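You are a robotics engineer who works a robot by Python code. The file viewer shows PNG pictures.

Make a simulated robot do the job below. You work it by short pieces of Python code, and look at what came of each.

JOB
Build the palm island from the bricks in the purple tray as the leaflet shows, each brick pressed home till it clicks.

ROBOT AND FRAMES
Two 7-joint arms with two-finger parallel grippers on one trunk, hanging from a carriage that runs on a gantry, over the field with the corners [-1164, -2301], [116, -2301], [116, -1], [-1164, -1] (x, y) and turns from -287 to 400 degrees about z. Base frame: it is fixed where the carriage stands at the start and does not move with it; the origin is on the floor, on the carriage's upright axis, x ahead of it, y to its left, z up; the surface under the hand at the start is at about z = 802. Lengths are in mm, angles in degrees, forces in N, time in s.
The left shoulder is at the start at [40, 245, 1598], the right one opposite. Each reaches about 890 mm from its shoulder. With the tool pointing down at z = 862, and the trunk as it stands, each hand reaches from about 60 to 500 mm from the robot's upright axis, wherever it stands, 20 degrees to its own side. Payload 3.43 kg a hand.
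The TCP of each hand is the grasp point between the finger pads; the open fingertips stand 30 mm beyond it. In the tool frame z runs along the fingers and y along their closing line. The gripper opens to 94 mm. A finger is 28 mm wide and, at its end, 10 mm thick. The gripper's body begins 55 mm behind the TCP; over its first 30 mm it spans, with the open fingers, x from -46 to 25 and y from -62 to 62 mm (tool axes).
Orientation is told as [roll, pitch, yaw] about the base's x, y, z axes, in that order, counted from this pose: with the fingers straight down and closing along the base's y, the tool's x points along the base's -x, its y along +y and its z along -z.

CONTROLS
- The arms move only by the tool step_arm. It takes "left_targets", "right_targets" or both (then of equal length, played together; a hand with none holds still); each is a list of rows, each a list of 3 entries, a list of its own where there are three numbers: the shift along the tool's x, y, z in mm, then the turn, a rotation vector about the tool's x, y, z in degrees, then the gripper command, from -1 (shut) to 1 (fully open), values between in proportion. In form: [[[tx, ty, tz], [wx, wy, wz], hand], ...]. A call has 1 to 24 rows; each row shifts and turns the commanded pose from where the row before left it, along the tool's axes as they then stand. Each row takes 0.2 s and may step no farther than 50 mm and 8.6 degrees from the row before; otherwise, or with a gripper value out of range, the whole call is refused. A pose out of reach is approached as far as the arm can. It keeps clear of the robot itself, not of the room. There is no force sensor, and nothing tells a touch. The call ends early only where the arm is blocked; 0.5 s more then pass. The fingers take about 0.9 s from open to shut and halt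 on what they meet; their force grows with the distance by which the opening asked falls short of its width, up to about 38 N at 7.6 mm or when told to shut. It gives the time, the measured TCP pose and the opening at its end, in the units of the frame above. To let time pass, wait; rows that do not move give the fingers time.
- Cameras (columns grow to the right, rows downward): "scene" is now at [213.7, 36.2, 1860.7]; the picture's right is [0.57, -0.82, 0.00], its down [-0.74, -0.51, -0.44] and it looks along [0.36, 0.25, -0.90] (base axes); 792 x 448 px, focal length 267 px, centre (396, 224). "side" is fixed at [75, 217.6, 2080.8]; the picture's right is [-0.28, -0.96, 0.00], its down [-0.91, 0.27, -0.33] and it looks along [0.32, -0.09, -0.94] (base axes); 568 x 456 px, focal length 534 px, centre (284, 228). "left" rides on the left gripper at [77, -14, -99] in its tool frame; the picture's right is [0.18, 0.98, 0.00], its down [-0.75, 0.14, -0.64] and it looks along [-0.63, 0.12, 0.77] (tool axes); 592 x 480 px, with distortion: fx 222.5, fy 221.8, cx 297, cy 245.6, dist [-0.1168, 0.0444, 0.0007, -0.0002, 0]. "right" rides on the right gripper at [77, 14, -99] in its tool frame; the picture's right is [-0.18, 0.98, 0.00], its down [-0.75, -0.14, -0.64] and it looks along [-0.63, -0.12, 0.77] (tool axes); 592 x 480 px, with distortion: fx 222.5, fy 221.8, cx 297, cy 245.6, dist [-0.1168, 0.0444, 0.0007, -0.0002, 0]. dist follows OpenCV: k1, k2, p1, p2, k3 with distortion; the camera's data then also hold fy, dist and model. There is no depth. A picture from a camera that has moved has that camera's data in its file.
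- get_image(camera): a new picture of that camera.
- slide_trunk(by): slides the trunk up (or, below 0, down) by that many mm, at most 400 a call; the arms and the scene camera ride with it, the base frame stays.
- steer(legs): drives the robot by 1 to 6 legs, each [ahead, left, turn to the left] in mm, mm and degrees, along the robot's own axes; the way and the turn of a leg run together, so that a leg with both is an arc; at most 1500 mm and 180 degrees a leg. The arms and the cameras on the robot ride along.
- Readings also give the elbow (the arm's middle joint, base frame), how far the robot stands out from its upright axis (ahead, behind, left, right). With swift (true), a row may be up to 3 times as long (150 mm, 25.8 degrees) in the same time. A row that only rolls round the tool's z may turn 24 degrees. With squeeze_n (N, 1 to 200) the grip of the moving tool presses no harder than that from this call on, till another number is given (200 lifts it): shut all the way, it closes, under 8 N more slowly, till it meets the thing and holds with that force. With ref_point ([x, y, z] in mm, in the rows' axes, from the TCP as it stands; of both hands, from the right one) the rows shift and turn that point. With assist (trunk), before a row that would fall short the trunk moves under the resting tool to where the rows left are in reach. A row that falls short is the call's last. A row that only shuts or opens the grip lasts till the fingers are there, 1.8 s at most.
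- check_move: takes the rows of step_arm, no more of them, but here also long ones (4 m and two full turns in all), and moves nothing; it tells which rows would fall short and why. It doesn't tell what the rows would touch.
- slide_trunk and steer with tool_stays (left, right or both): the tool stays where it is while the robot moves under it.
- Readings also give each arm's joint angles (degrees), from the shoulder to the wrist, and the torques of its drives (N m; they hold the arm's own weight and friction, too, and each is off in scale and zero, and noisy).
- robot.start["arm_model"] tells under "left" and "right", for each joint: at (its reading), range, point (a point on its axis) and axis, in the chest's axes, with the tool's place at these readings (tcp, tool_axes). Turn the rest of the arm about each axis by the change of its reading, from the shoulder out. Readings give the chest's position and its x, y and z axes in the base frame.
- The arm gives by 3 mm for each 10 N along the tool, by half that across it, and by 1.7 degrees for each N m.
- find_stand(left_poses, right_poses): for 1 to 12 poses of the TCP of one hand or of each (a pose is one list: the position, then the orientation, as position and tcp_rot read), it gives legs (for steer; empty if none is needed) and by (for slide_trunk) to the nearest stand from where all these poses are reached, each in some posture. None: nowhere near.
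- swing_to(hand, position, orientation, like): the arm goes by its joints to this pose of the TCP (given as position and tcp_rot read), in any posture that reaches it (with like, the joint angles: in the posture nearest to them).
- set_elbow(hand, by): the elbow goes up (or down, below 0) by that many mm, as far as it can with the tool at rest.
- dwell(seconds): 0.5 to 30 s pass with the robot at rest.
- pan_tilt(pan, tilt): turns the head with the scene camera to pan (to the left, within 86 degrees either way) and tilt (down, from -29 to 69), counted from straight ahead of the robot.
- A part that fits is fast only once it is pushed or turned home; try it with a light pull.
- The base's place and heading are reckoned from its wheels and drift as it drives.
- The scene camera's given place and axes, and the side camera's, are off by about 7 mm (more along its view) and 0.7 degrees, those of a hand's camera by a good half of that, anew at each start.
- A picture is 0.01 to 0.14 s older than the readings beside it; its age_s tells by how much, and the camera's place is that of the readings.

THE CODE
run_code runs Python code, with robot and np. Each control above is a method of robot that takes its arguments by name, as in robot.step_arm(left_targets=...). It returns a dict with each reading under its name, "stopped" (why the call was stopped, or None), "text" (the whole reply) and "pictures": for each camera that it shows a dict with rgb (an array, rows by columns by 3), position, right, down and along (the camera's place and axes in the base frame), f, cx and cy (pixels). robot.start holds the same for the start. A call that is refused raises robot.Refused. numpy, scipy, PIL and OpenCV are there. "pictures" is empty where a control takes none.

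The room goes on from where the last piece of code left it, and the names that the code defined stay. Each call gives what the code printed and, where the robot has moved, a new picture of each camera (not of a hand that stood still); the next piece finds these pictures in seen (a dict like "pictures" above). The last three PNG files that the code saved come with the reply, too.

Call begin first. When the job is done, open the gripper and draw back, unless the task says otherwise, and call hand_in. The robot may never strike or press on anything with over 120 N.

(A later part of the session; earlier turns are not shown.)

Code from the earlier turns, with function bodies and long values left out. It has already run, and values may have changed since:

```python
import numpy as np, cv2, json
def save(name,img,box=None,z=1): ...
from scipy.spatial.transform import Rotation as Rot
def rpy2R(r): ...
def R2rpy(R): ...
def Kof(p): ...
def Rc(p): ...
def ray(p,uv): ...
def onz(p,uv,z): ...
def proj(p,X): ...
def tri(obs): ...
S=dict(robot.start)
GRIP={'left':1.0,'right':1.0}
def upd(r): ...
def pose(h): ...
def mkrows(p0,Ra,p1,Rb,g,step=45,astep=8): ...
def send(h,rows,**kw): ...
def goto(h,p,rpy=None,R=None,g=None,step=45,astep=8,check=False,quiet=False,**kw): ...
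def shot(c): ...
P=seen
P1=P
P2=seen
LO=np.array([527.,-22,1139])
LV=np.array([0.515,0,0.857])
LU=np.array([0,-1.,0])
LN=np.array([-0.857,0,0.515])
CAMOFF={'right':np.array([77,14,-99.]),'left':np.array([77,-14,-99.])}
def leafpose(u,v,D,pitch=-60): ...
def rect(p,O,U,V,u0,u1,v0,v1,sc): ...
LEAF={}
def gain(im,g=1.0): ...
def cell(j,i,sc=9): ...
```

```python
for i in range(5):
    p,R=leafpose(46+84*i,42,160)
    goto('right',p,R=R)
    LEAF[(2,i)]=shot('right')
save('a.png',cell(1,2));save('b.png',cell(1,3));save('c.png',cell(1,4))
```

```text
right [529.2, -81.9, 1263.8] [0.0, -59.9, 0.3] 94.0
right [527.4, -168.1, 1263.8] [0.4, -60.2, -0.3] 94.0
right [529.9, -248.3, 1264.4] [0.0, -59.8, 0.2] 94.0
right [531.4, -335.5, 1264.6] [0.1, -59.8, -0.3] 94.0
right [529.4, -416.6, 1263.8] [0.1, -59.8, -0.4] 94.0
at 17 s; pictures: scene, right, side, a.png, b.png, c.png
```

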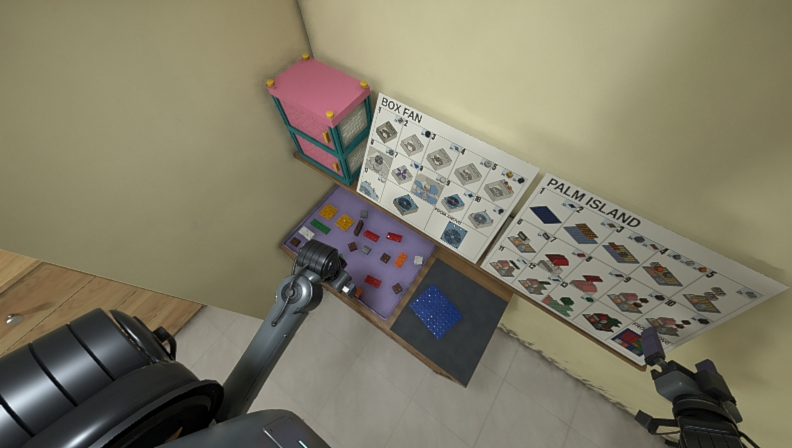

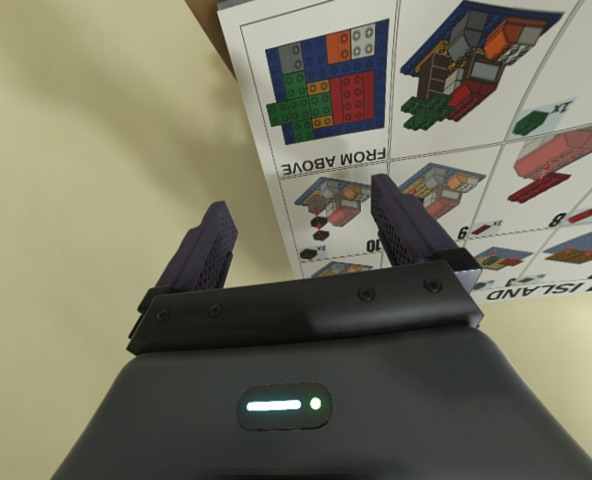

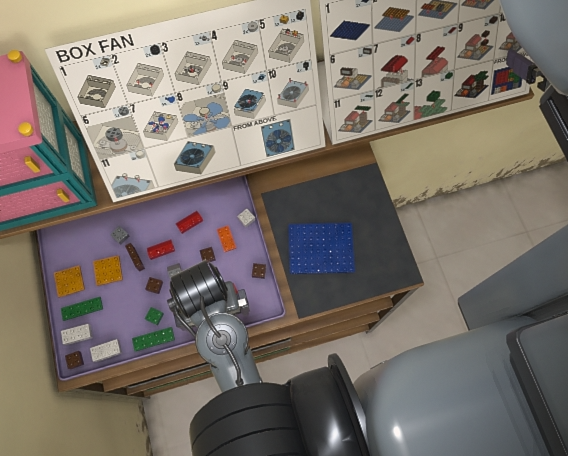

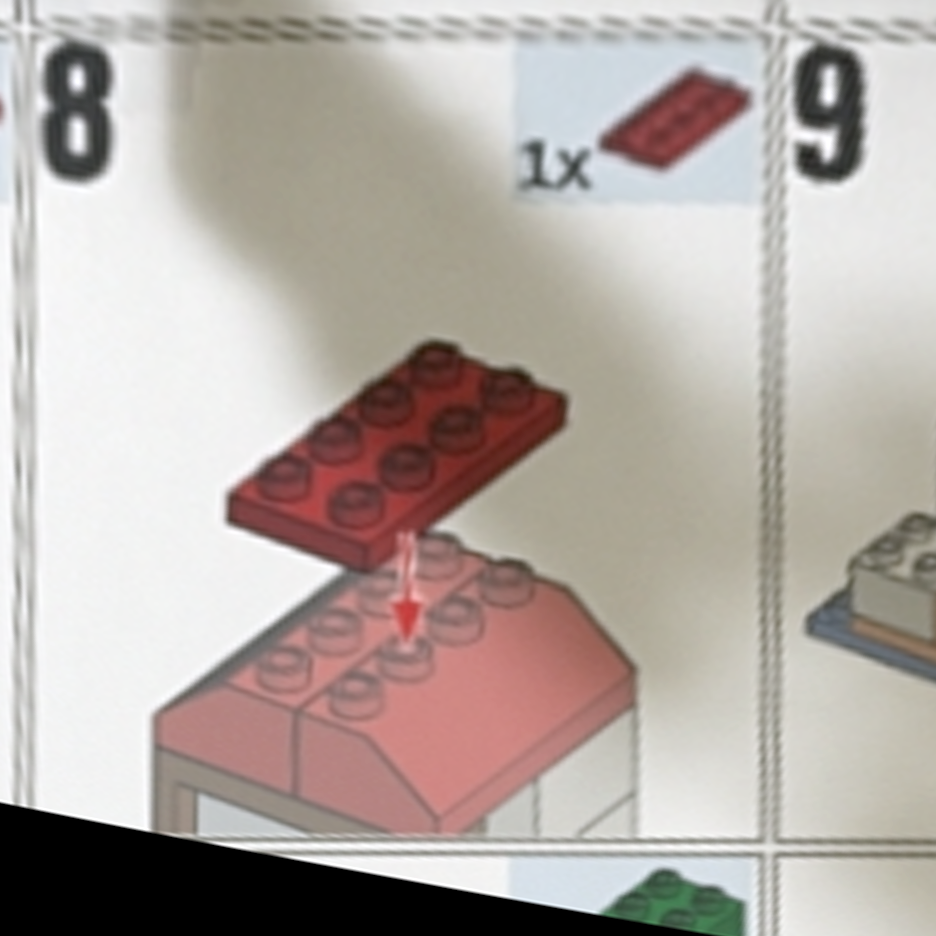

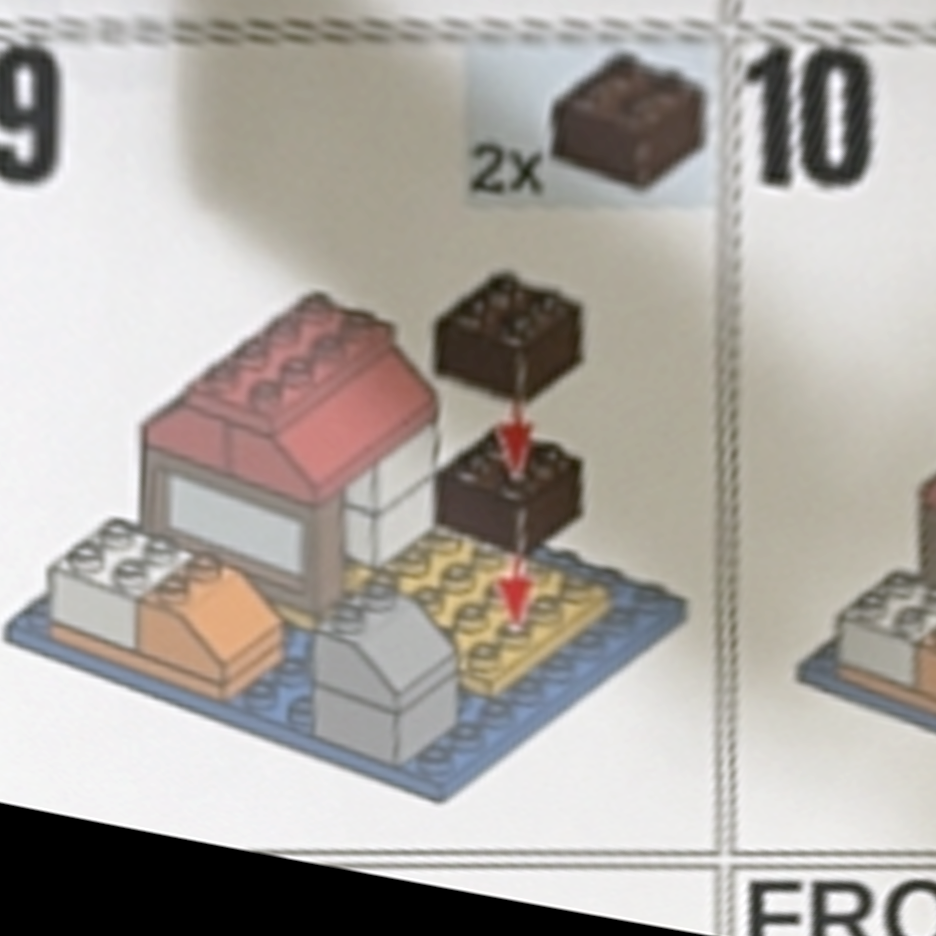

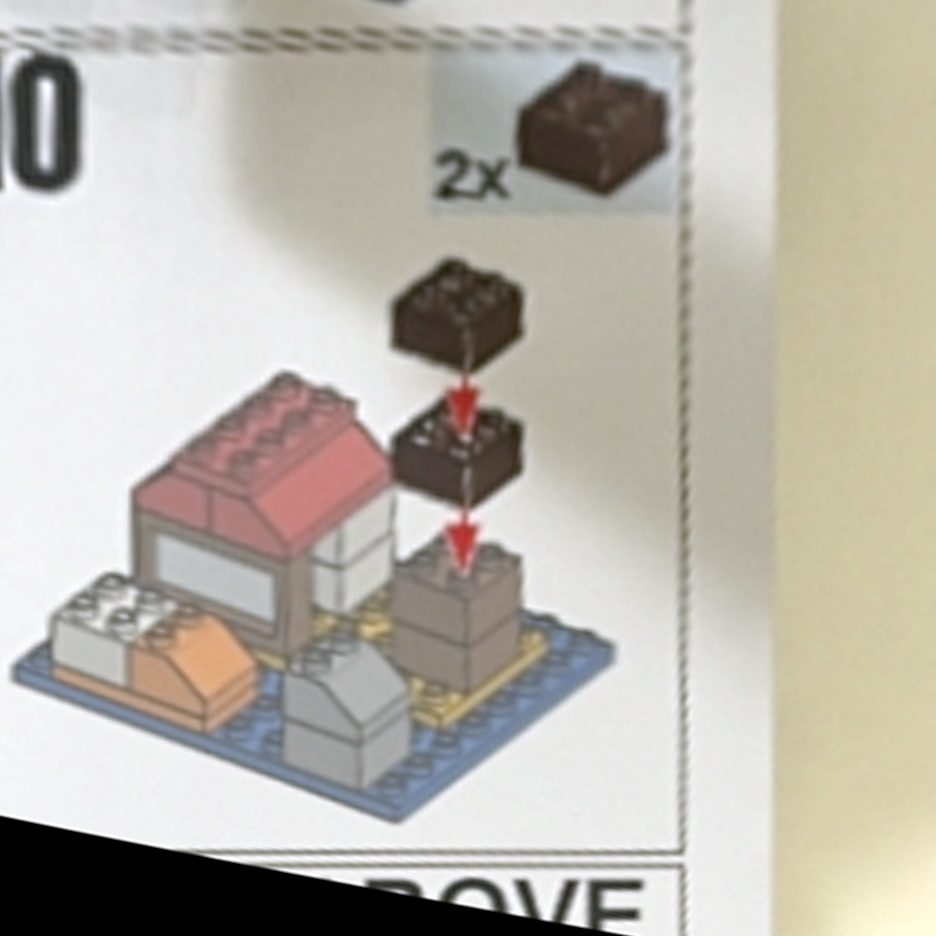

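```python
save('a.png',cell(2,0));save('b.png',cell(2,1));save('c.png',cell(2,2))
```

```text
at 17 s; pictures: a.png, b.png, c.png
```

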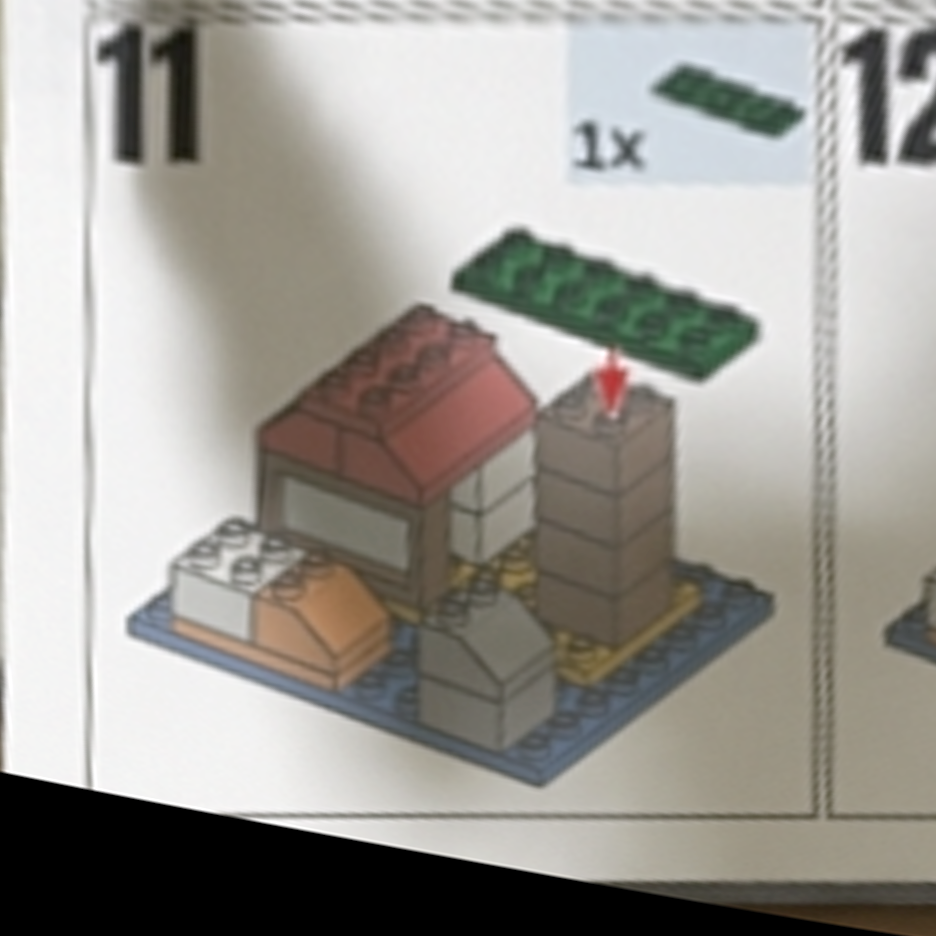

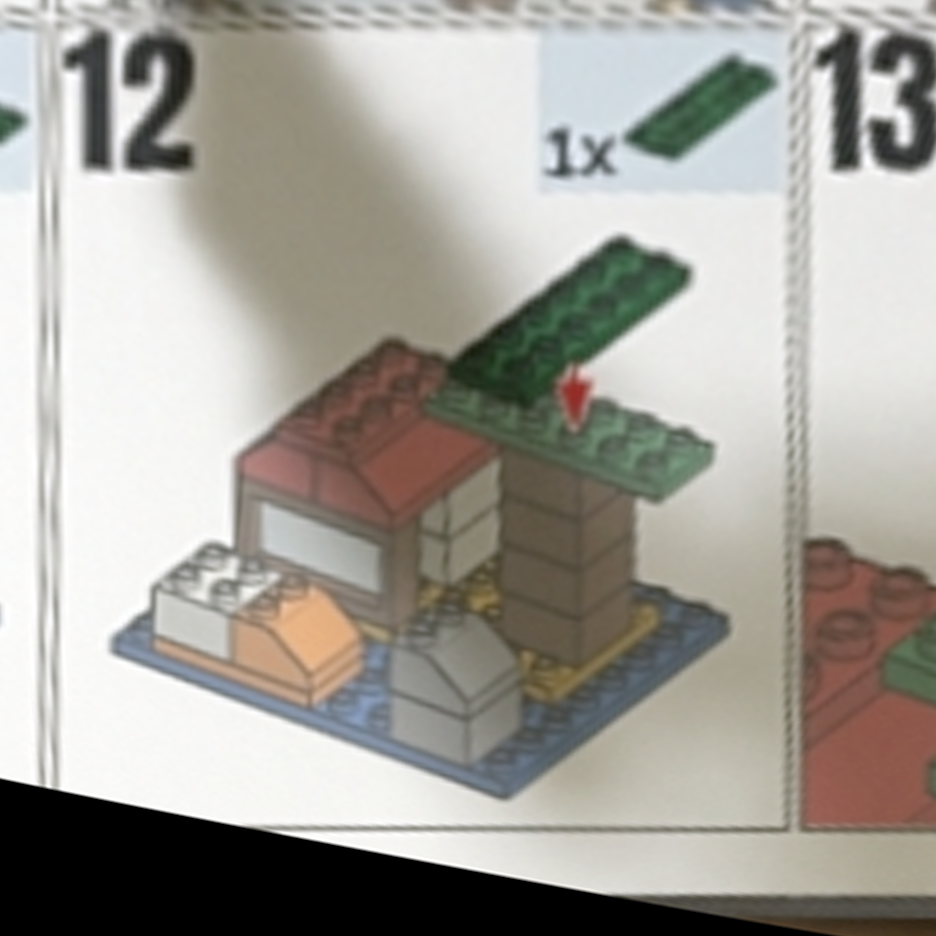

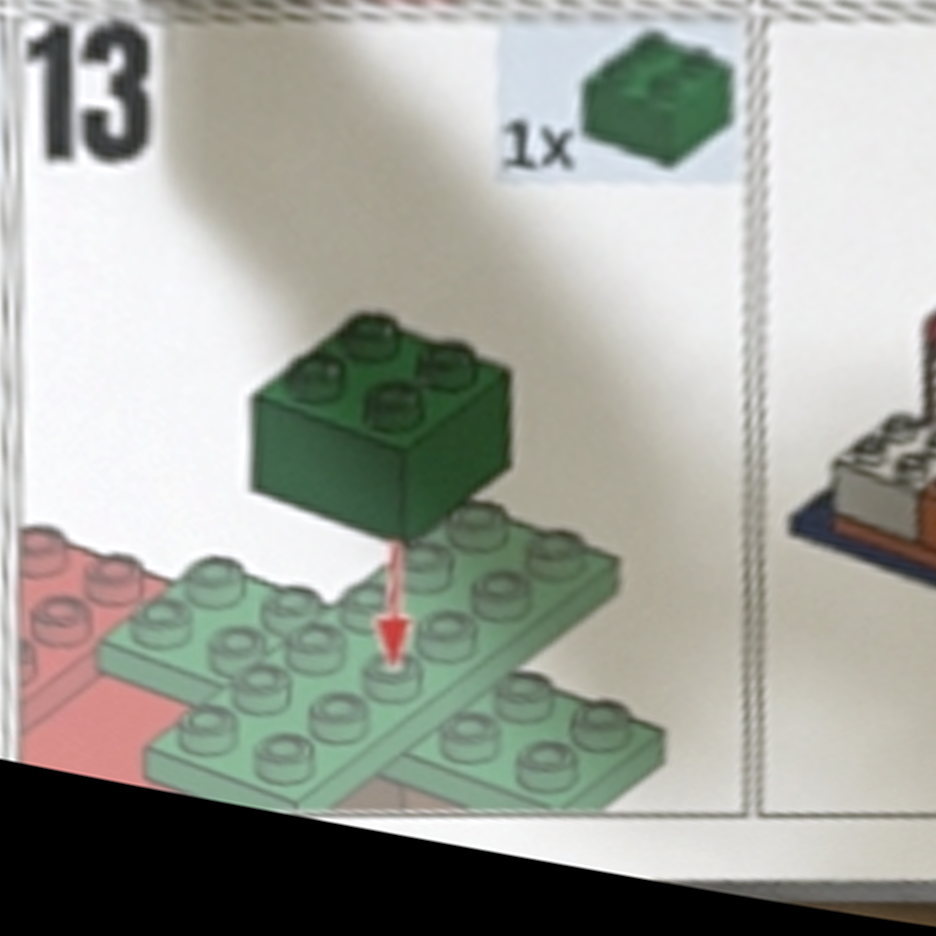

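```python
save('a.png',cell(2,3));save('b.png',cell(2,4));save('c.png',cell(0,0))
```

```text
at 17 s; pictures: a.png, b.png, c.png
```

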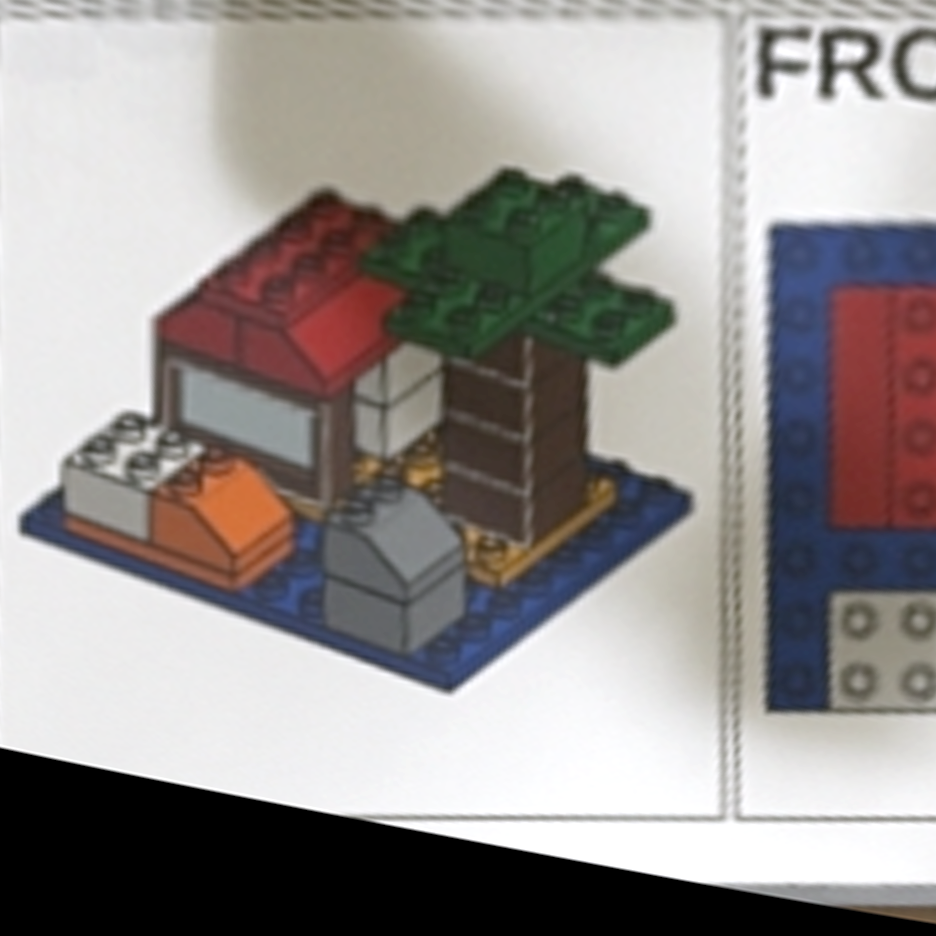

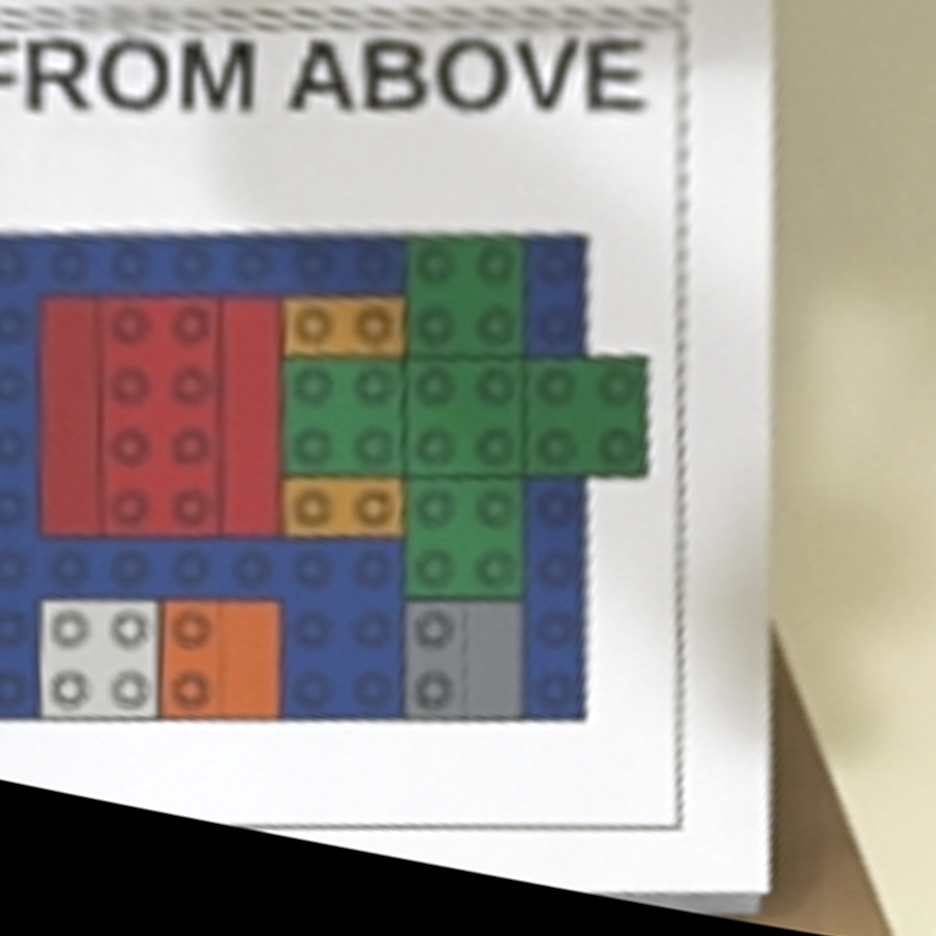

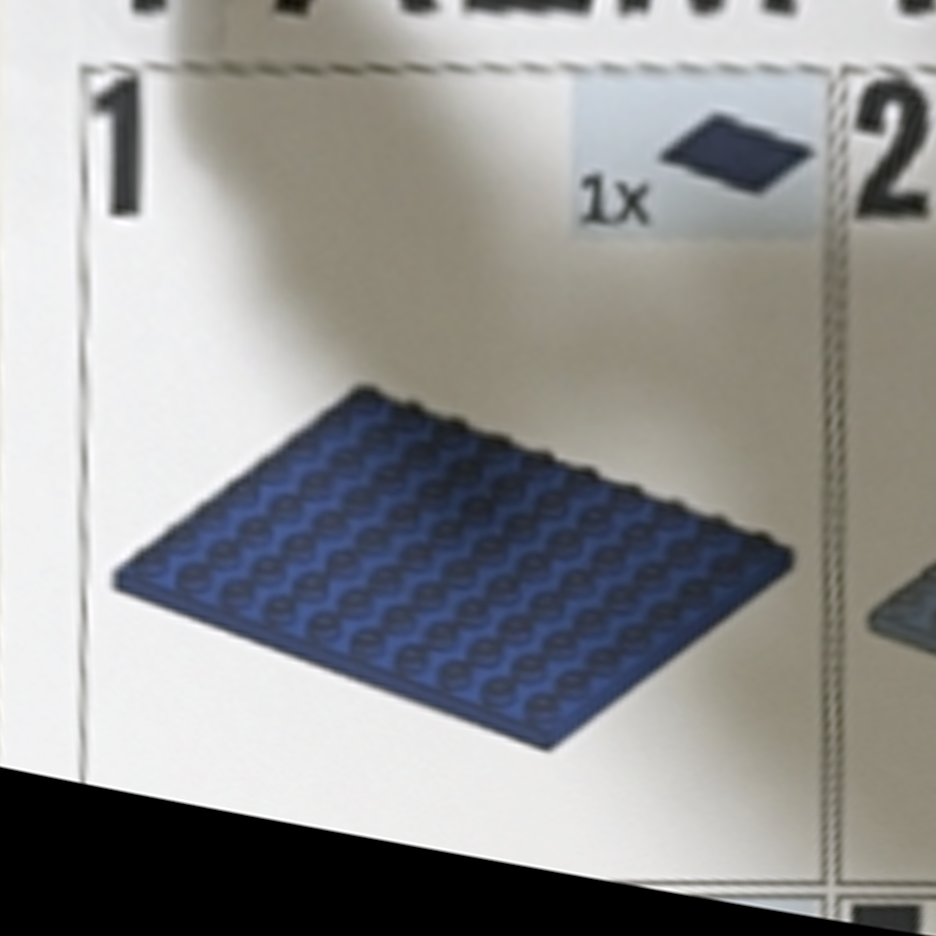

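```python
goto('right',[430,-380,1300],[0,-50,0])
goto('right',[300,-300,1200],[0,0,0])
goto('left',[290,330,1200],[0,0,0])
r=upd(robot.slide_trunk(by=-200)); print(r['text'])
r=upd(robot.pan_tilt(pan=30,tilt=55))
```

```text
right [428.2, -381.4, 1299.0] [-0.3, -50.7, 0.3] 94.0
right [300.3, -300.1, 1201.4] [0.1, 0.3, 0.0] 94.0
left [270.8, 287.1, 1128.6] [0.0, 0.1, -0.1] 94.0
time: 23.5
left_position: [270.3, 286.5, 930.8]
left_tcp_rot: [0.0, 0.1, -0.1]
left_gripper_width: 94.0
left_joint angles: [-27.1, -3.1, 7.4, 127.6, 3.6, -100.3, -11.5]
left_joint torques: [1.48, 1.05, 0.13, 8.91, 0.09, -0.02, 0.02]
left_elbow: [-82.7, 229.3, 1083.6]
right_position: [300.4, -299.9, 1002.5]
right_tcp_rot: [0.2, 0.3, 0.0]
right_gripper_width: 94.0
right_joint angles: [50.4, 67.3, -73.3, 129.2, -83.1, -23.7, 148.2]
right_joint torques: [10.01, 5.17, 7.27, 2.77, 0.07, -0.1, -0.15]
right_elbow: [168.1, -548.2, 1310.4]
trunk travel left (down, up): [-551.0, 230.0]
robot x, y, heading: [1.8, -1.7, 0.1]
stands out: [393.0, 152.0, 349.0, 620.0]
chest position: [0.2, -0.1, 1400.2]
chest axes: [[1.0, 0.0, 0.0], [0.0, 1.0, 0.0], [0.0, 0.0, 1.0]]
head pan, tilt: [34.5, 64.2]
at 25 s; pictures: scene, right, left, side
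```

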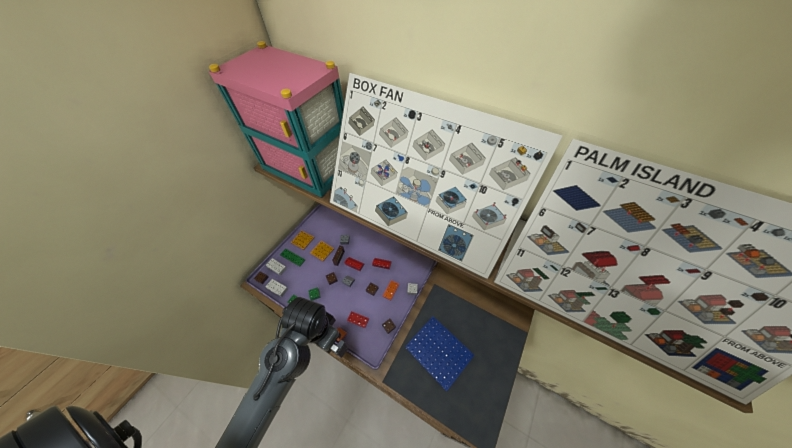

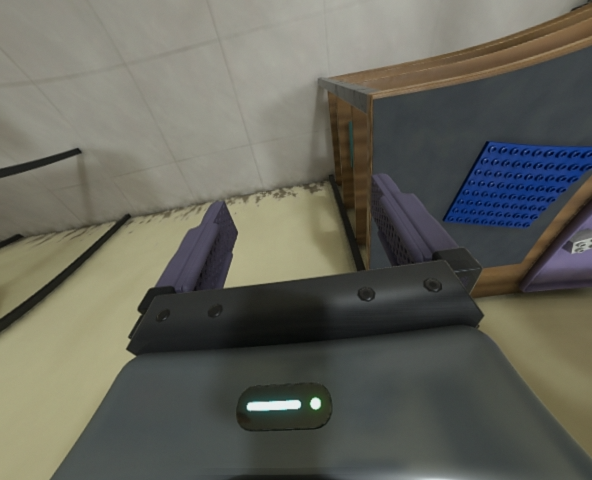

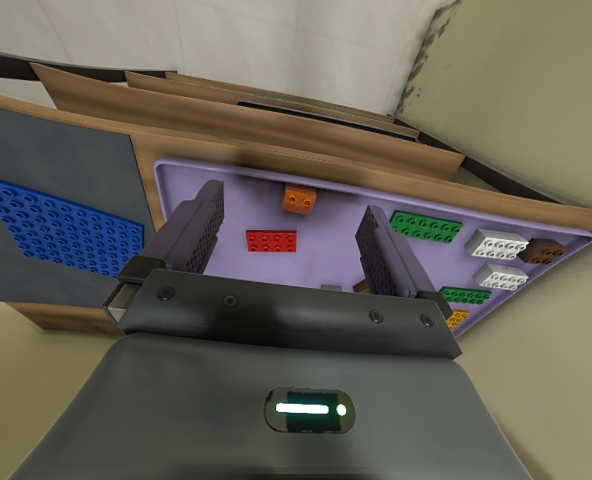

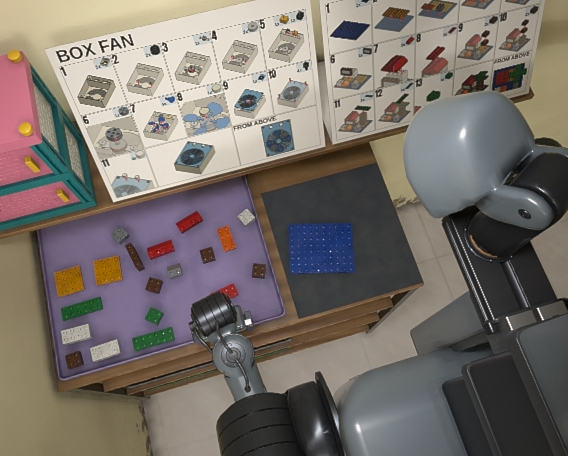

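```python
def goto(h,p,rpy=None,R=None,g=None,step=45,astep=8,check=False,quiet=False,tol=5,**kw):
    p0,Ra=pose(h)
    Rb=R if R is not None else (Ra if rpy is None else rpy2R(rpy))
    if g is not None: GRIP[h]=g
    rows=mkrows(p0,Ra,np.array(p,float),Rb,GRIP[h],step,astep)
    if check:
        r=robot.check_move(**{h+'_targets':rows[:24]}); print(r['text']); return r
    r=send(h,rows,**kw)
    p1,R1=pose(h); ea=np.degrees(Rot.from_matrix(R1.T@Rb).magnitude())
    if not quiet: print(h,S[h+'_position'],S[h+'_tcp_rot'],S[h+'_gripper_width'])
    if np.linalg.norm(p1-p)>tol or ea>3:
        print(r['text']); raise RuntimeError('short of target')
    return r
goto('left',[400,200,940],[0,0,0])
r=goto('left',[440,20,900],[0,0,-14])
print(r['text'])
CAL=[]
def snap(h):
    p=shot(h); p=dict(p); p['tcp'],p['R']=pose(h); p['hand']=h; p['q']=list(S[h+'_joint angles']); p['w']=S[h+'_gripper_width']; return p
CAL.append(snap('left'))
save('a.png',CAL[0]['rgb'],(120,0,480,290),4)
```

```text
left [272.2, 284.5, 929.3] [0.0, 0.1, -0.1] 94.0
time: 25.0
left_position: [272.2, 284.5, 929.3]
left_tcp_rot: [0.0, 0.1, -0.1]
left_gripper_width: 94.0
left_joint angles: [-26.8, -2.9, 7.1, 127.4, 3.5, -100.5, -11.1]
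left_joint torques: [2.18, 1.87, 0.1, 9.2, 0.03, -0.15, 0.05]
left_elbow: [-85.1, 232.0, 1083.2]
left hand out of reach, approached as far as the arm can: row 1 (row 1: the arm would meet the robot's body; short by 37.0 mm and 0.0 degrees)
right_position: [300.4, -299.8, 1002.1]
right_tcp_rot: [0.2, 0.3, 0.0]
right_gripper_width: 94.0
right_joint angles: [50.4, 67.3, -73.3, 129.2, -83.1, -23.7, 148.1]
right_joint torques: [10.59, 5.73, 7.85, 2.87, -0.02, 0.05, -0.13]
right_elbow: [168.1, -548.2, 1310.4]
left joints allow a turn about the tool's z of: [0.0, -210.0]
trunk travel left (down, up): [-551.0, 230.0]
robot x, y, heading: [1.8, -1.7, 0.1]
stands out: [393.0, 150.0, 347.0, 620.0]
chest position: [0.3, -0.1, 1400.1]
chest axes: [[1.0, 0.0, 0.0001], [0.0, 1.0, 0.0], [-0.0001, 0.0, 1.0]]
head pan, tilt: [29.9, 55.1]
Traceback (most recent call last):
  File "code12", line 15, in <module>
    goto('left',[400,200,940],[0,0,0])
    ~~~~^^^^^^^^^^^^^^^^^^^^^^^^^^^^^^
  File "code12", line 13, in goto
    print(r['text']); raise RuntimeError('short of target')
                      ^^^^^^^^^^^^^^^^^^^^^^^^^^^^^^^^^^^^^
RuntimeError: short of target
at 25 s; pictures: scene, side
```

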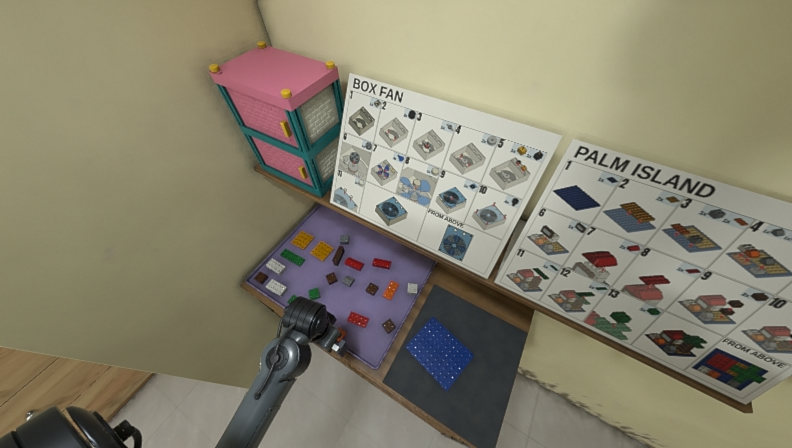

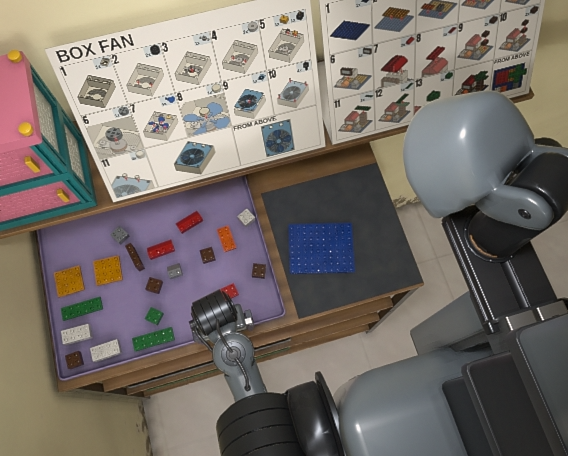

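```python
p0,_=pose('left')
for d in ([40,0,0],[0,40,0],[0,-40,0],[0,0,40],[0,0,-20],[100,0,0]):
    print(d); goto('left',p0+d,[0,0,0],check=True)
```

```text
[40, 0, 0]
left hand would fall short: row 1 (row 1: the arm would meet the robot's body; short by 40.0 mm and 0.0 degrees; another posture of the arm reaches the last pose; with assist the robot looks for a place from which the rows are in reach)
[0, 40, 0]
left hand would fall short: row 1 (row 1: the arm would meet the robot's body; short by 40.0 mm and 0.0 degrees; another posture of the arm reaches the last pose; with assist the robot looks for a place from which the rows are in reach)
[0, -40, 0]
every row is in reach
[0, 0, 40]
left hand would fall short: row 1 (row 1: the arm would meet the robot's body; short by 40.0 mm and 0.0 degrees; another posture of the arm reaches the last pose; with assist the robot looks for a place from which the rows are in reach)
[0, 0, -20]
every row is in reach
[100, 0, 0]
left hand would fall short: row 1, 2, 3 (row 1: the arm would meet the robot's body; short by 33.0 mm and 0.0 degrees; another posture of the arm reaches the last pose; with assist the robot looks for a place from which the rows are in reach)
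at 25 s; pictures: scene, side
```

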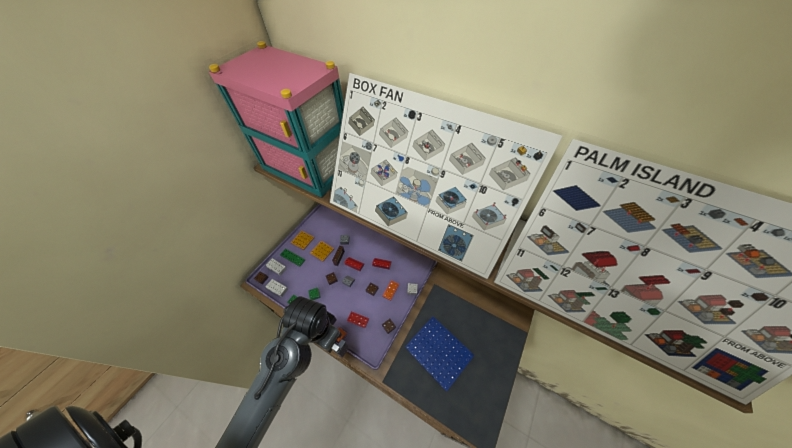

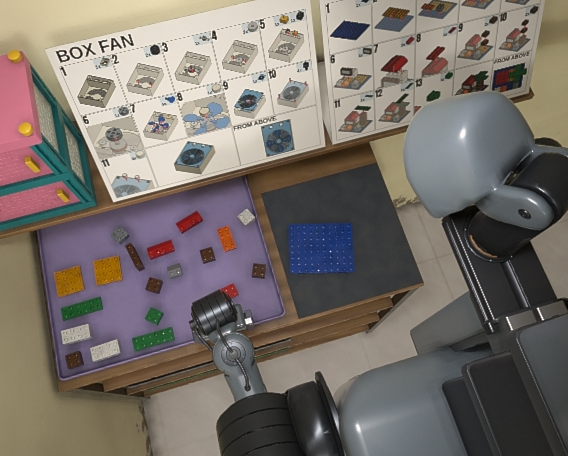

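```python
r=upd(robot.set_elbow(hand='left',by=30)); print(r['text'])
goto('left',[400,200,940],[0,0,0],check=True)
```

```text
time: 25.5
left_position: [272.0, 284.6, 929.2]
left_tcp_rot: [0.0, 0.1, -0.1]
left_gripper_width: 94.0
left_joint angles: [-26.8, -2.9, 7.1, 127.4, 3.5, -100.4, -11.2]
left_joint torques: [1.56, 1.11, 0.24, 9.29, 0.11, -0.08, 0.01]
left_elbow: [-85.1, 232.0, 1083.2]
left hand out of reach, approached as far as the arm can: row 1
right_position: [300.3, -299.8, 1002.0]
right_tcp_rot: [0.2, 0.3, 0.0]
right_gripper_width: 94.0
right_joint angles: [50.4, 67.3, -73.3, 129.2, -83.1, -23.7, 148.1]
right_joint torques: [10.68, 5.9, 7.8, 2.97, -0.01, -0.03, -0.14]
right_elbow: [168.1, -548.2, 1310.4]
trunk travel left (down, up): [-551.0, 230.0]
robot x, y, heading: [1.8, -1.7, 0.1]
stands out: [393.0, 151.0, 348.0, 620.0]
chest position: [0.2, -0.1, 1400.1]
chest axes: [[1.0, 0.0, 0.0], [0.0, 1.0, 0.0], [0.0, 0.0, 1.0]]
head pan, tilt: [29.9, 55.1]
left hand would fall short: row 1, 2, 3, 4 (row 1: the arm would meet the robot's body; short by 38.0 mm and 0.0 degrees; another posture of the arm reaches the last pose; with assist the robot looks for a place from which the rows are in reach)
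at 26 s; pictures: scene, side
```

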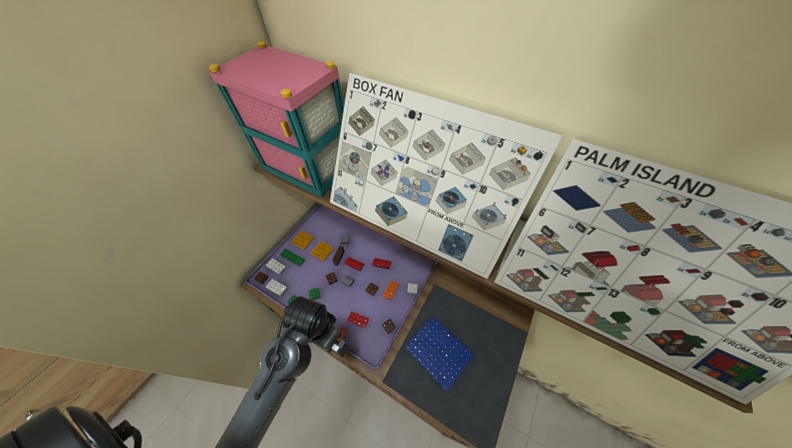

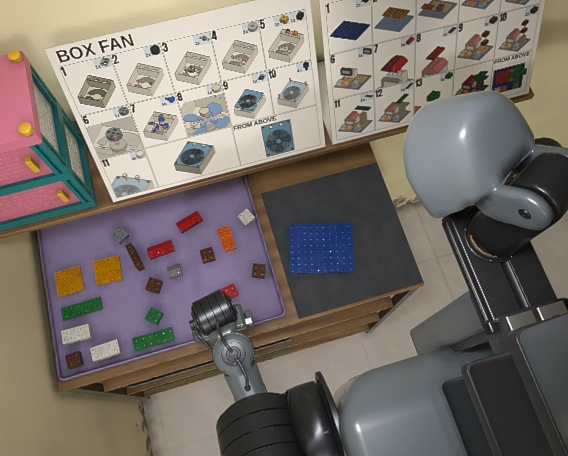

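```python
AM=robot.start['arm_model']
def fk(h,q,chest=None):
    m=AM[h];R=np.eye(3);t=np.zeros(3);pts=[];axs=[]
    for i in range(7):
        p=np.array(m['point'][i]);a=np.array(m['axis'][i]);a=a/np.linalg.norm(a)
        pts.append(R@p+t);axs.append(R@a)
        Ri=Rot.from_rotvec(a*np.radians(q[i]-m['at'][i])).as_matrix()
        t=t+R@(p-Ri@p);R=R@Ri
    c=np.array(S['chest position'] if chest is None else chest)
    return R@np.array(m['tcp'])+t+c,R@np.array(m['tool_axes']).T,np.array(pts)+c,np.array(axs)
from scipy.optimize import least_squares
def ik(h,p,R,q0,elbow=None,chest=None,we=0.02):
    rg=np.array(AM[h]['range'])
    def f(q):
        x,Rx,pts,_=fk(h,q,chest)
        e=[x-p,Rot.from_matrix(Rx@R.T).as_rotvec()*300]
        e.append((q-q0)*0.002 if elbow is None else (pts[3]-elbow)*we)
        return np.concatenate(e)
    r=least_squares(f,np.clip(q0,rg[:,0]+1,rg[:,1]-1),bounds=(rg[:,0]+.5,rg[:,1]-.5))
    return r.x,np.linalg.norm(f(r.x)[:6])
for h in('left','right'):
    x,R,pts,_=fk(h,S[h+'_joint angles']);print(x,R2rpy(R),S[h+'_position'],pts[3])
q,e=ik('left',np.array([380,260,940.]),rpy2R([0,0,0]),np.array(S['left_joint angles']),elbow=np.array([50,400,1120]));print(q,e,fk('left',q)[2])
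r=robot.check_move(left_targets=[[[0,-40,0],[0,0,0],1],[[-40,-20,0],[0,0,0],1],[[-40,-20,0],[0,0,0],1],[[-40,-20,0],[0,0,0],1]]);print(r['text'])
```

```text
[272.41 285.12 928.77] [ 0.01 -0.08 -0.11] [272.0, 284.6, 929.2] [ -84.75  232.76 1083.97]
[ 300.78 -298.66 1001.01] [0.18 0.25 0.1 ] [300.3, -299.8, 1002.0] [ 167.93 -547.24 1306.07]
[   3.51   25.08  -31.43  108.84   71.34 -114.5   -36.83] 0.021876750502439247 [[  40.2   173.1  1400.1 ]
 [  40.2   246.1  1400.1 ]
 [  45.82  289.11 1308.25]
 [  86.02  374.86 1088.57]
 [ 323.09  217.37 1097.66]
 [ 379.97  260.02 1130.  ]
 [ 379.98  260.02 1075.  ]]
every row is in reach
at 26 s; pictures: scene, side
```

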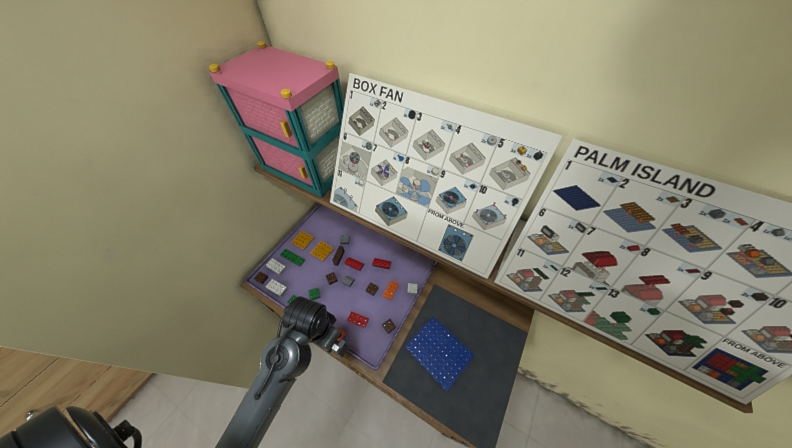

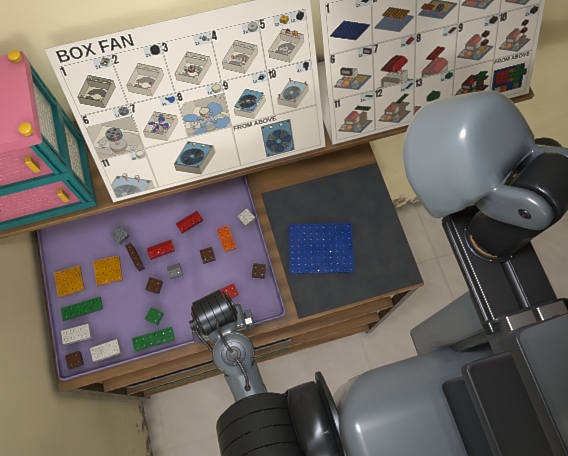

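```python
r=send('left',[[[0,-40,0],[0,0,0],1],[[-40,-20,0],[0,0,0],1],[[-40,-20,0],[0,0,0],1],[[-40,-20,0],[0,0,0],1]]);print(r['text'])
goto('left',[440,20,900],[0,0,-14],check=True)
r=goto('left',[440,20,900],[0,0,-14])
print(r['text'])
CAL=[]
def snap(h):
    p=shot(h); p=dict(p); p['tcp'],p['R']=pose(h); p['hand']=h; p['q']=list(S[h+'_joint angles']); p['w']=S[h+'_gripper_width']; return p
CAL.append(snap('left'))
save('a.png',CAL[0]['rgb'],(120,0,480,290),4)
```

```text
time: 27.0
left_position: [302.0, 230.2, 930.9]
left_tcp_rot: [0.0, 0.1, -0.1]
left_gripper_width: 94.0
left_joint angles: [-21.5, -5.3, 3.6, 124.2, -16.4, -102.9, 10.7]
left_joint torques: [3.27, -0.43, -0.52, 9.37, 0.17, -0.05, -0.04]
left_elbow: [-54.1, 218.5, 1071.2]
left hand out of reach, approached as far as the arm can: row 2 (row 2: the arm would meet the robot's body; short by 11.0 mm and 0.0 degrees)
right_position: [300.2, -299.9, 1002.0]
right_tcp_rot: [0.2, 0.3, 0.1]
right_gripper_width: 94.0
right_joint angles: [50.7, 67.4, -73.2, 129.6, -83.5, -23.3, 148.5]
right_joint torques: [11.29, 6.2, 7.67, 2.96, 0.05, 0.01, -0.16]
right_elbow: [167.6, -548.2, 1305.2]
left joints allow a turn about the tool's z of: [0.0, -190.0]
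trunk travel left (down, up): [-551.0, 230.0]
robot x, y, heading: [1.7, -1.7, 0.1]
stands out: [393.0, 119.0, 308.0, 620.0]
chest position: [-0.3, -1.4, 1397.9]
chest axes: [[1.0, 0.0, 0.0], [0.0, 1.0, -0.0001], [0.0, 0.0001, 1.0]]
head pan, tilt: [29.9, 55.1]
every row is in reach
left [441.6, 21.5, 897.8] [0.1, 0.1, -13.9] 94.0
time: 28.7
left_position: [441.6, 21.5, 897.8]
left_tcp_rot: [0.1, 0.1, -13.9]
left_gripper_width: 94.0
left_joint angles: [9.9, -6.8, -24.6, 85.7, -15.5, -97.9, 26.9]
left_joint torques: [12.09, -5.42, -0.11, 9.48, -0.02, -0.02, -0.03]
left_elbow: [124.3, 191.1, 1072.2]
right_position: [300.8, -299.6, 1002.1]
right_tcp_rot: [0.2, 0.3, 0.1]
right_gripper_width: 94.0
right_joint angles: [50.8, 67.4, -73.1, 129.5, -83.5, -23.3, 148.5]
right_joint torques: [10.44, 6.43, 7.55, 2.85, 0.1, 0.09, -0.18]
right_elbow: [167.6, -548.2, 1305.2]
left joints allow a turn about the tool's z of: [60.0, -220.0]
trunk travel left (down, up): [-551.0, 230.0]
robot x, y, heading: [1.8, -1.7, 0.1]
stands out: [496.0, 94.0, 310.0, 620.0]
chest position: [-0.2, -1.2, 1398.0]
chest axes: [[1.0, 0.0001, -0.0001], [-0.0001, 1.0, 0.0001], [0.0001, -0.0001, 1.0]]
head pan, tilt: [29.9, 55.1]
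at 29 s; pictures: scene, left, side, a.png
```

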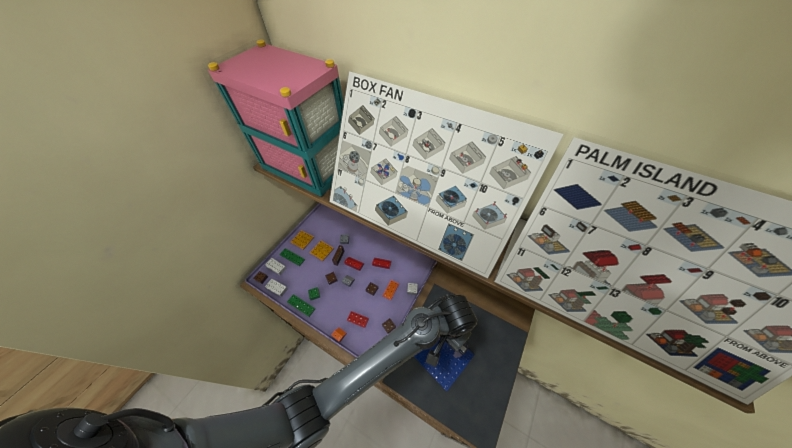

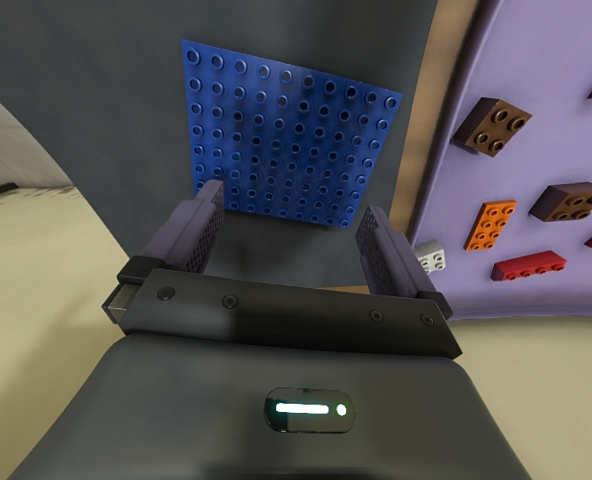

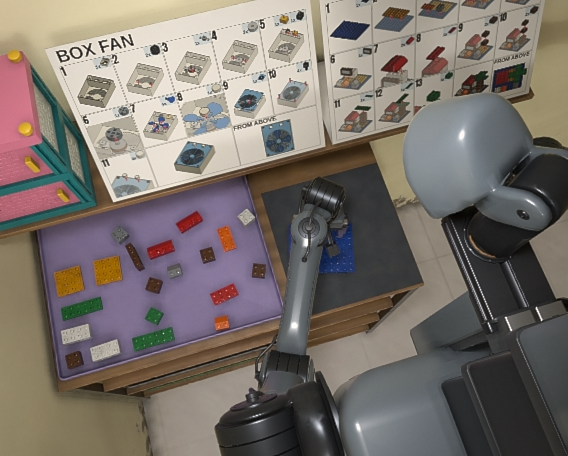

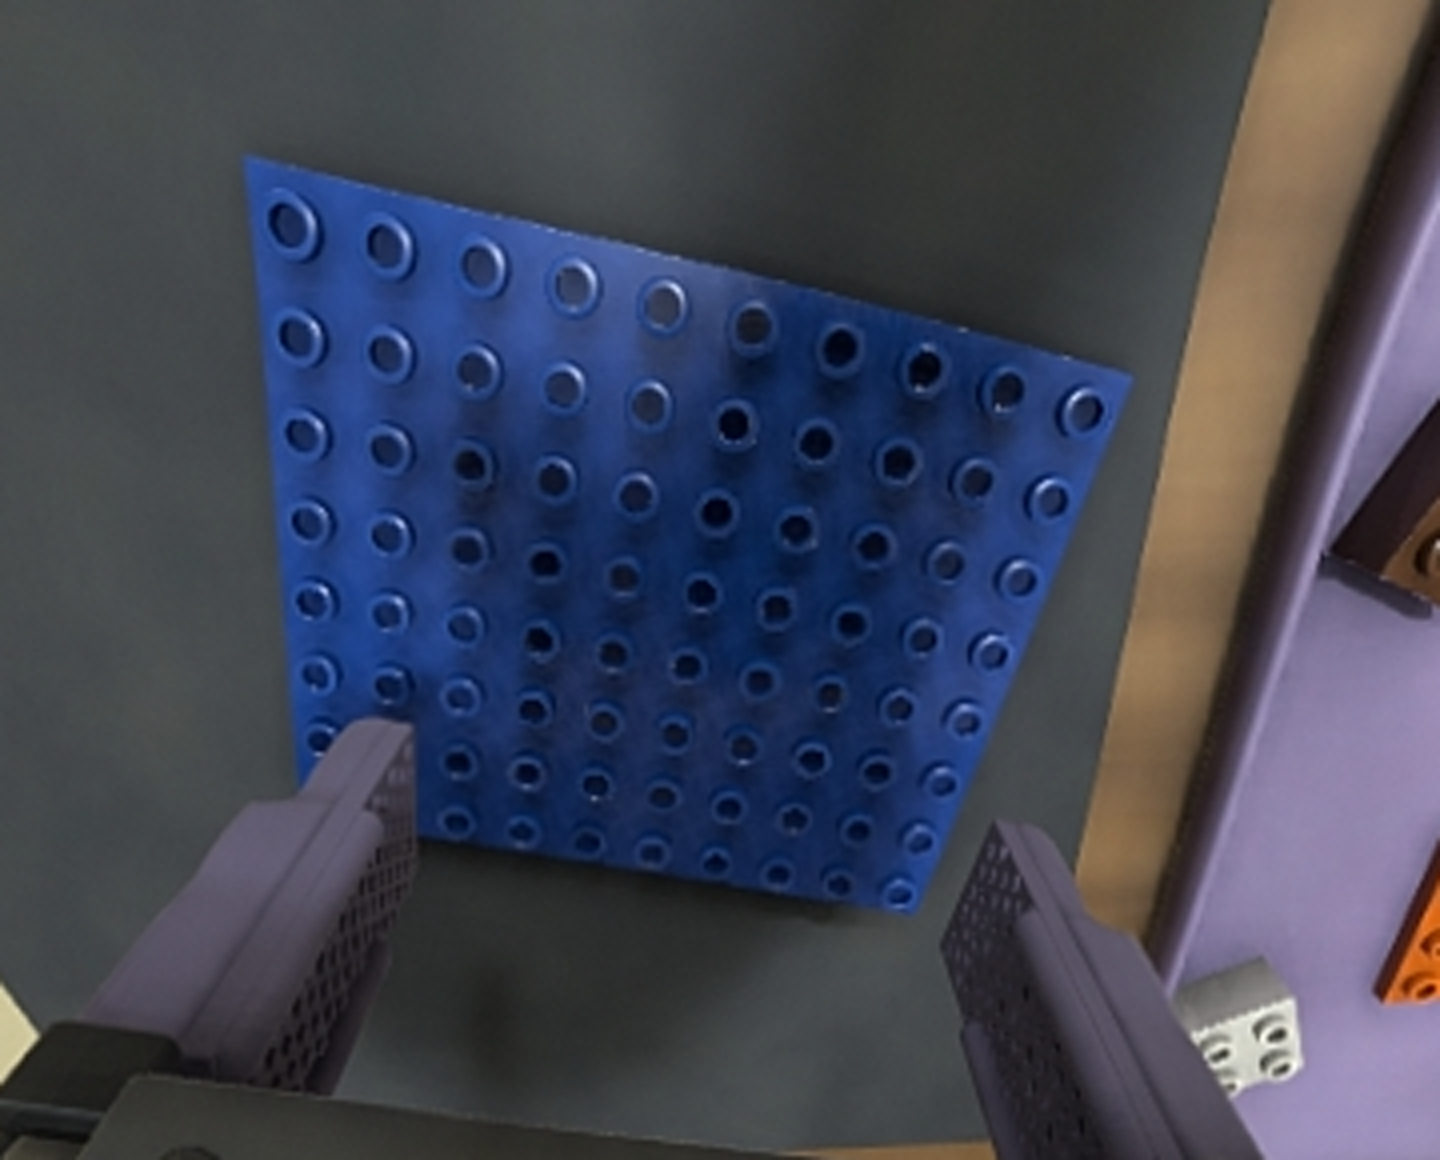

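```python
r=upd(robot.set_elbow(hand='left',by=25)); print(S['left_elbow'],S['left_position'],S['left_tcp_rot'],S['left_joint angles'])
def st(h='left'): print(S['time'],S[h+'_position'],S[h+'_tcp_rot'],S[h+'_gripper_width'],S[h+'_joint torques'])
for i in range(2):
    send('left',[[[0,0,0],[0,0,0],1]]);st()
for i in range(4):
    goto('left',[440,20,900],[0,0,-14],quiet=True);st()
for d in ([0.5,0,0],[0.5,0,0],[0.5,0,0],[0,0.5,0],[0,0.5,0],[0,0,-1],[0,0,-1],[0,0,1],[0,0,1]):
    send('left',[[d,[0,0,0],1]]);print(d,end=' ');st()
```

```text
[179.7, 184.9, 1097.1] [441.7, 21.3, 898.0] [-0.2, -0.2, -13.9] [21.1, -6.6, -47.7, 72.9, 80.7, -101.3, -47.4]
31.1 [441.6, 21.5, 897.9] [-0.1, -0.1, -13.9] 94.0 [14.15, -5.88, 1.13, 7.81, -0.01, -0.18, 0.05]
31.4 [441.6, 21.6, 897.9] [-0.1, -0.1, -13.8] 94.0 [13.99, -6.23, 1.4, 8.29, 0.0, -0.11, 0.07]
32.0 [438.1, 18.5, 901.1] [-0.1, -0.1, -13.8] 94.0 [14.03, -6.09, 1.76, 8.12, 0.12, -0.14, 0.0]
32.5 [439.9, 19.6, 899.9] [0.1, -0.2, -14.4] 94.0 [14.13, -6.89, 1.42, 8.11, 0.01, -0.1, 0.03]
33.1 [440.4, 19.4, 900.0] [0.3, 0.3, -13.8] 94.0 [13.39, -6.65, 1.89, 8.31, 0.17, -0.03, -0.03]
33.8 [440.3, 21.7, 898.9] [0.0, -0.1, -13.9] 94.0 [13.04, -6.59, 1.51, 8.41, 0.11, -0.07, -0.05]
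[0.5, 0, 0] 34.3 [438.4, 20.4, 899.3] [0.0, 0.0, -13.9] 94.0 [13.05, -6.04, 1.42, 8.77, 0.13, -0.03, -0.02]
[0.5, 0, 0] 34.6 [438.8, 20.3, 899.4] [0.0, 0.0, -13.9] 94.0 [13.31, -6.75, 1.48, 8.58, 0.14, -0.08, -0.04]
[0.5, 0, 0] 35.3 [437.8, 21.2, 900.8] [0.1, 0.0, -14.0] 94.0 [13.78, -6.88, 1.67, 8.23, 0.02, -0.01, -0.01]
[0, 0.5, 0] 35.6 [439.0, 21.1, 899.4] [0.0, -0.1, -13.9] 94.0 [13.28, -6.55, 1.34, 8.39, 0.16, -0.11, -0.02]
[0, 0.5, 0] 36.1 [438.3, 20.8, 901.4] [0.0, 0.0, -13.9] 94.0 [13.58, -6.81, 1.63, 8.21, -0.01, -0.07, -0.01]
[0, 0, -1] 36.6 [440.1, 21.2, 902.1] [0.0, -0.1, -14.0] 94.0 [13.44, -5.77, 1.23, 8.54, 0.14, -0.18, 0.03]
[0, 0, -1] 37.1 [439.9, 21.7, 901.7] [0.0, -0.1, -13.9] 94.0 [13.53, -5.7, 1.24, 8.58, 0.12, -0.17, 0.04]
[0, 0, 1] 37.5 [440.2, 22.4, 901.4] [0.0, 0.0, -13.9] 94.0 [12.95, -6.61, 1.45, 8.5, 0.03, -0.05, -0.01]
[0, 0, 1] 37.9 [439.2, 21.4, 902.0] [0.0, 0.0, -13.9] 94.0 [13.01, -6.71, 1.53, 8.54, 0.01, -0.05, -0.02]
at 38 s; pictures: scene, side
```

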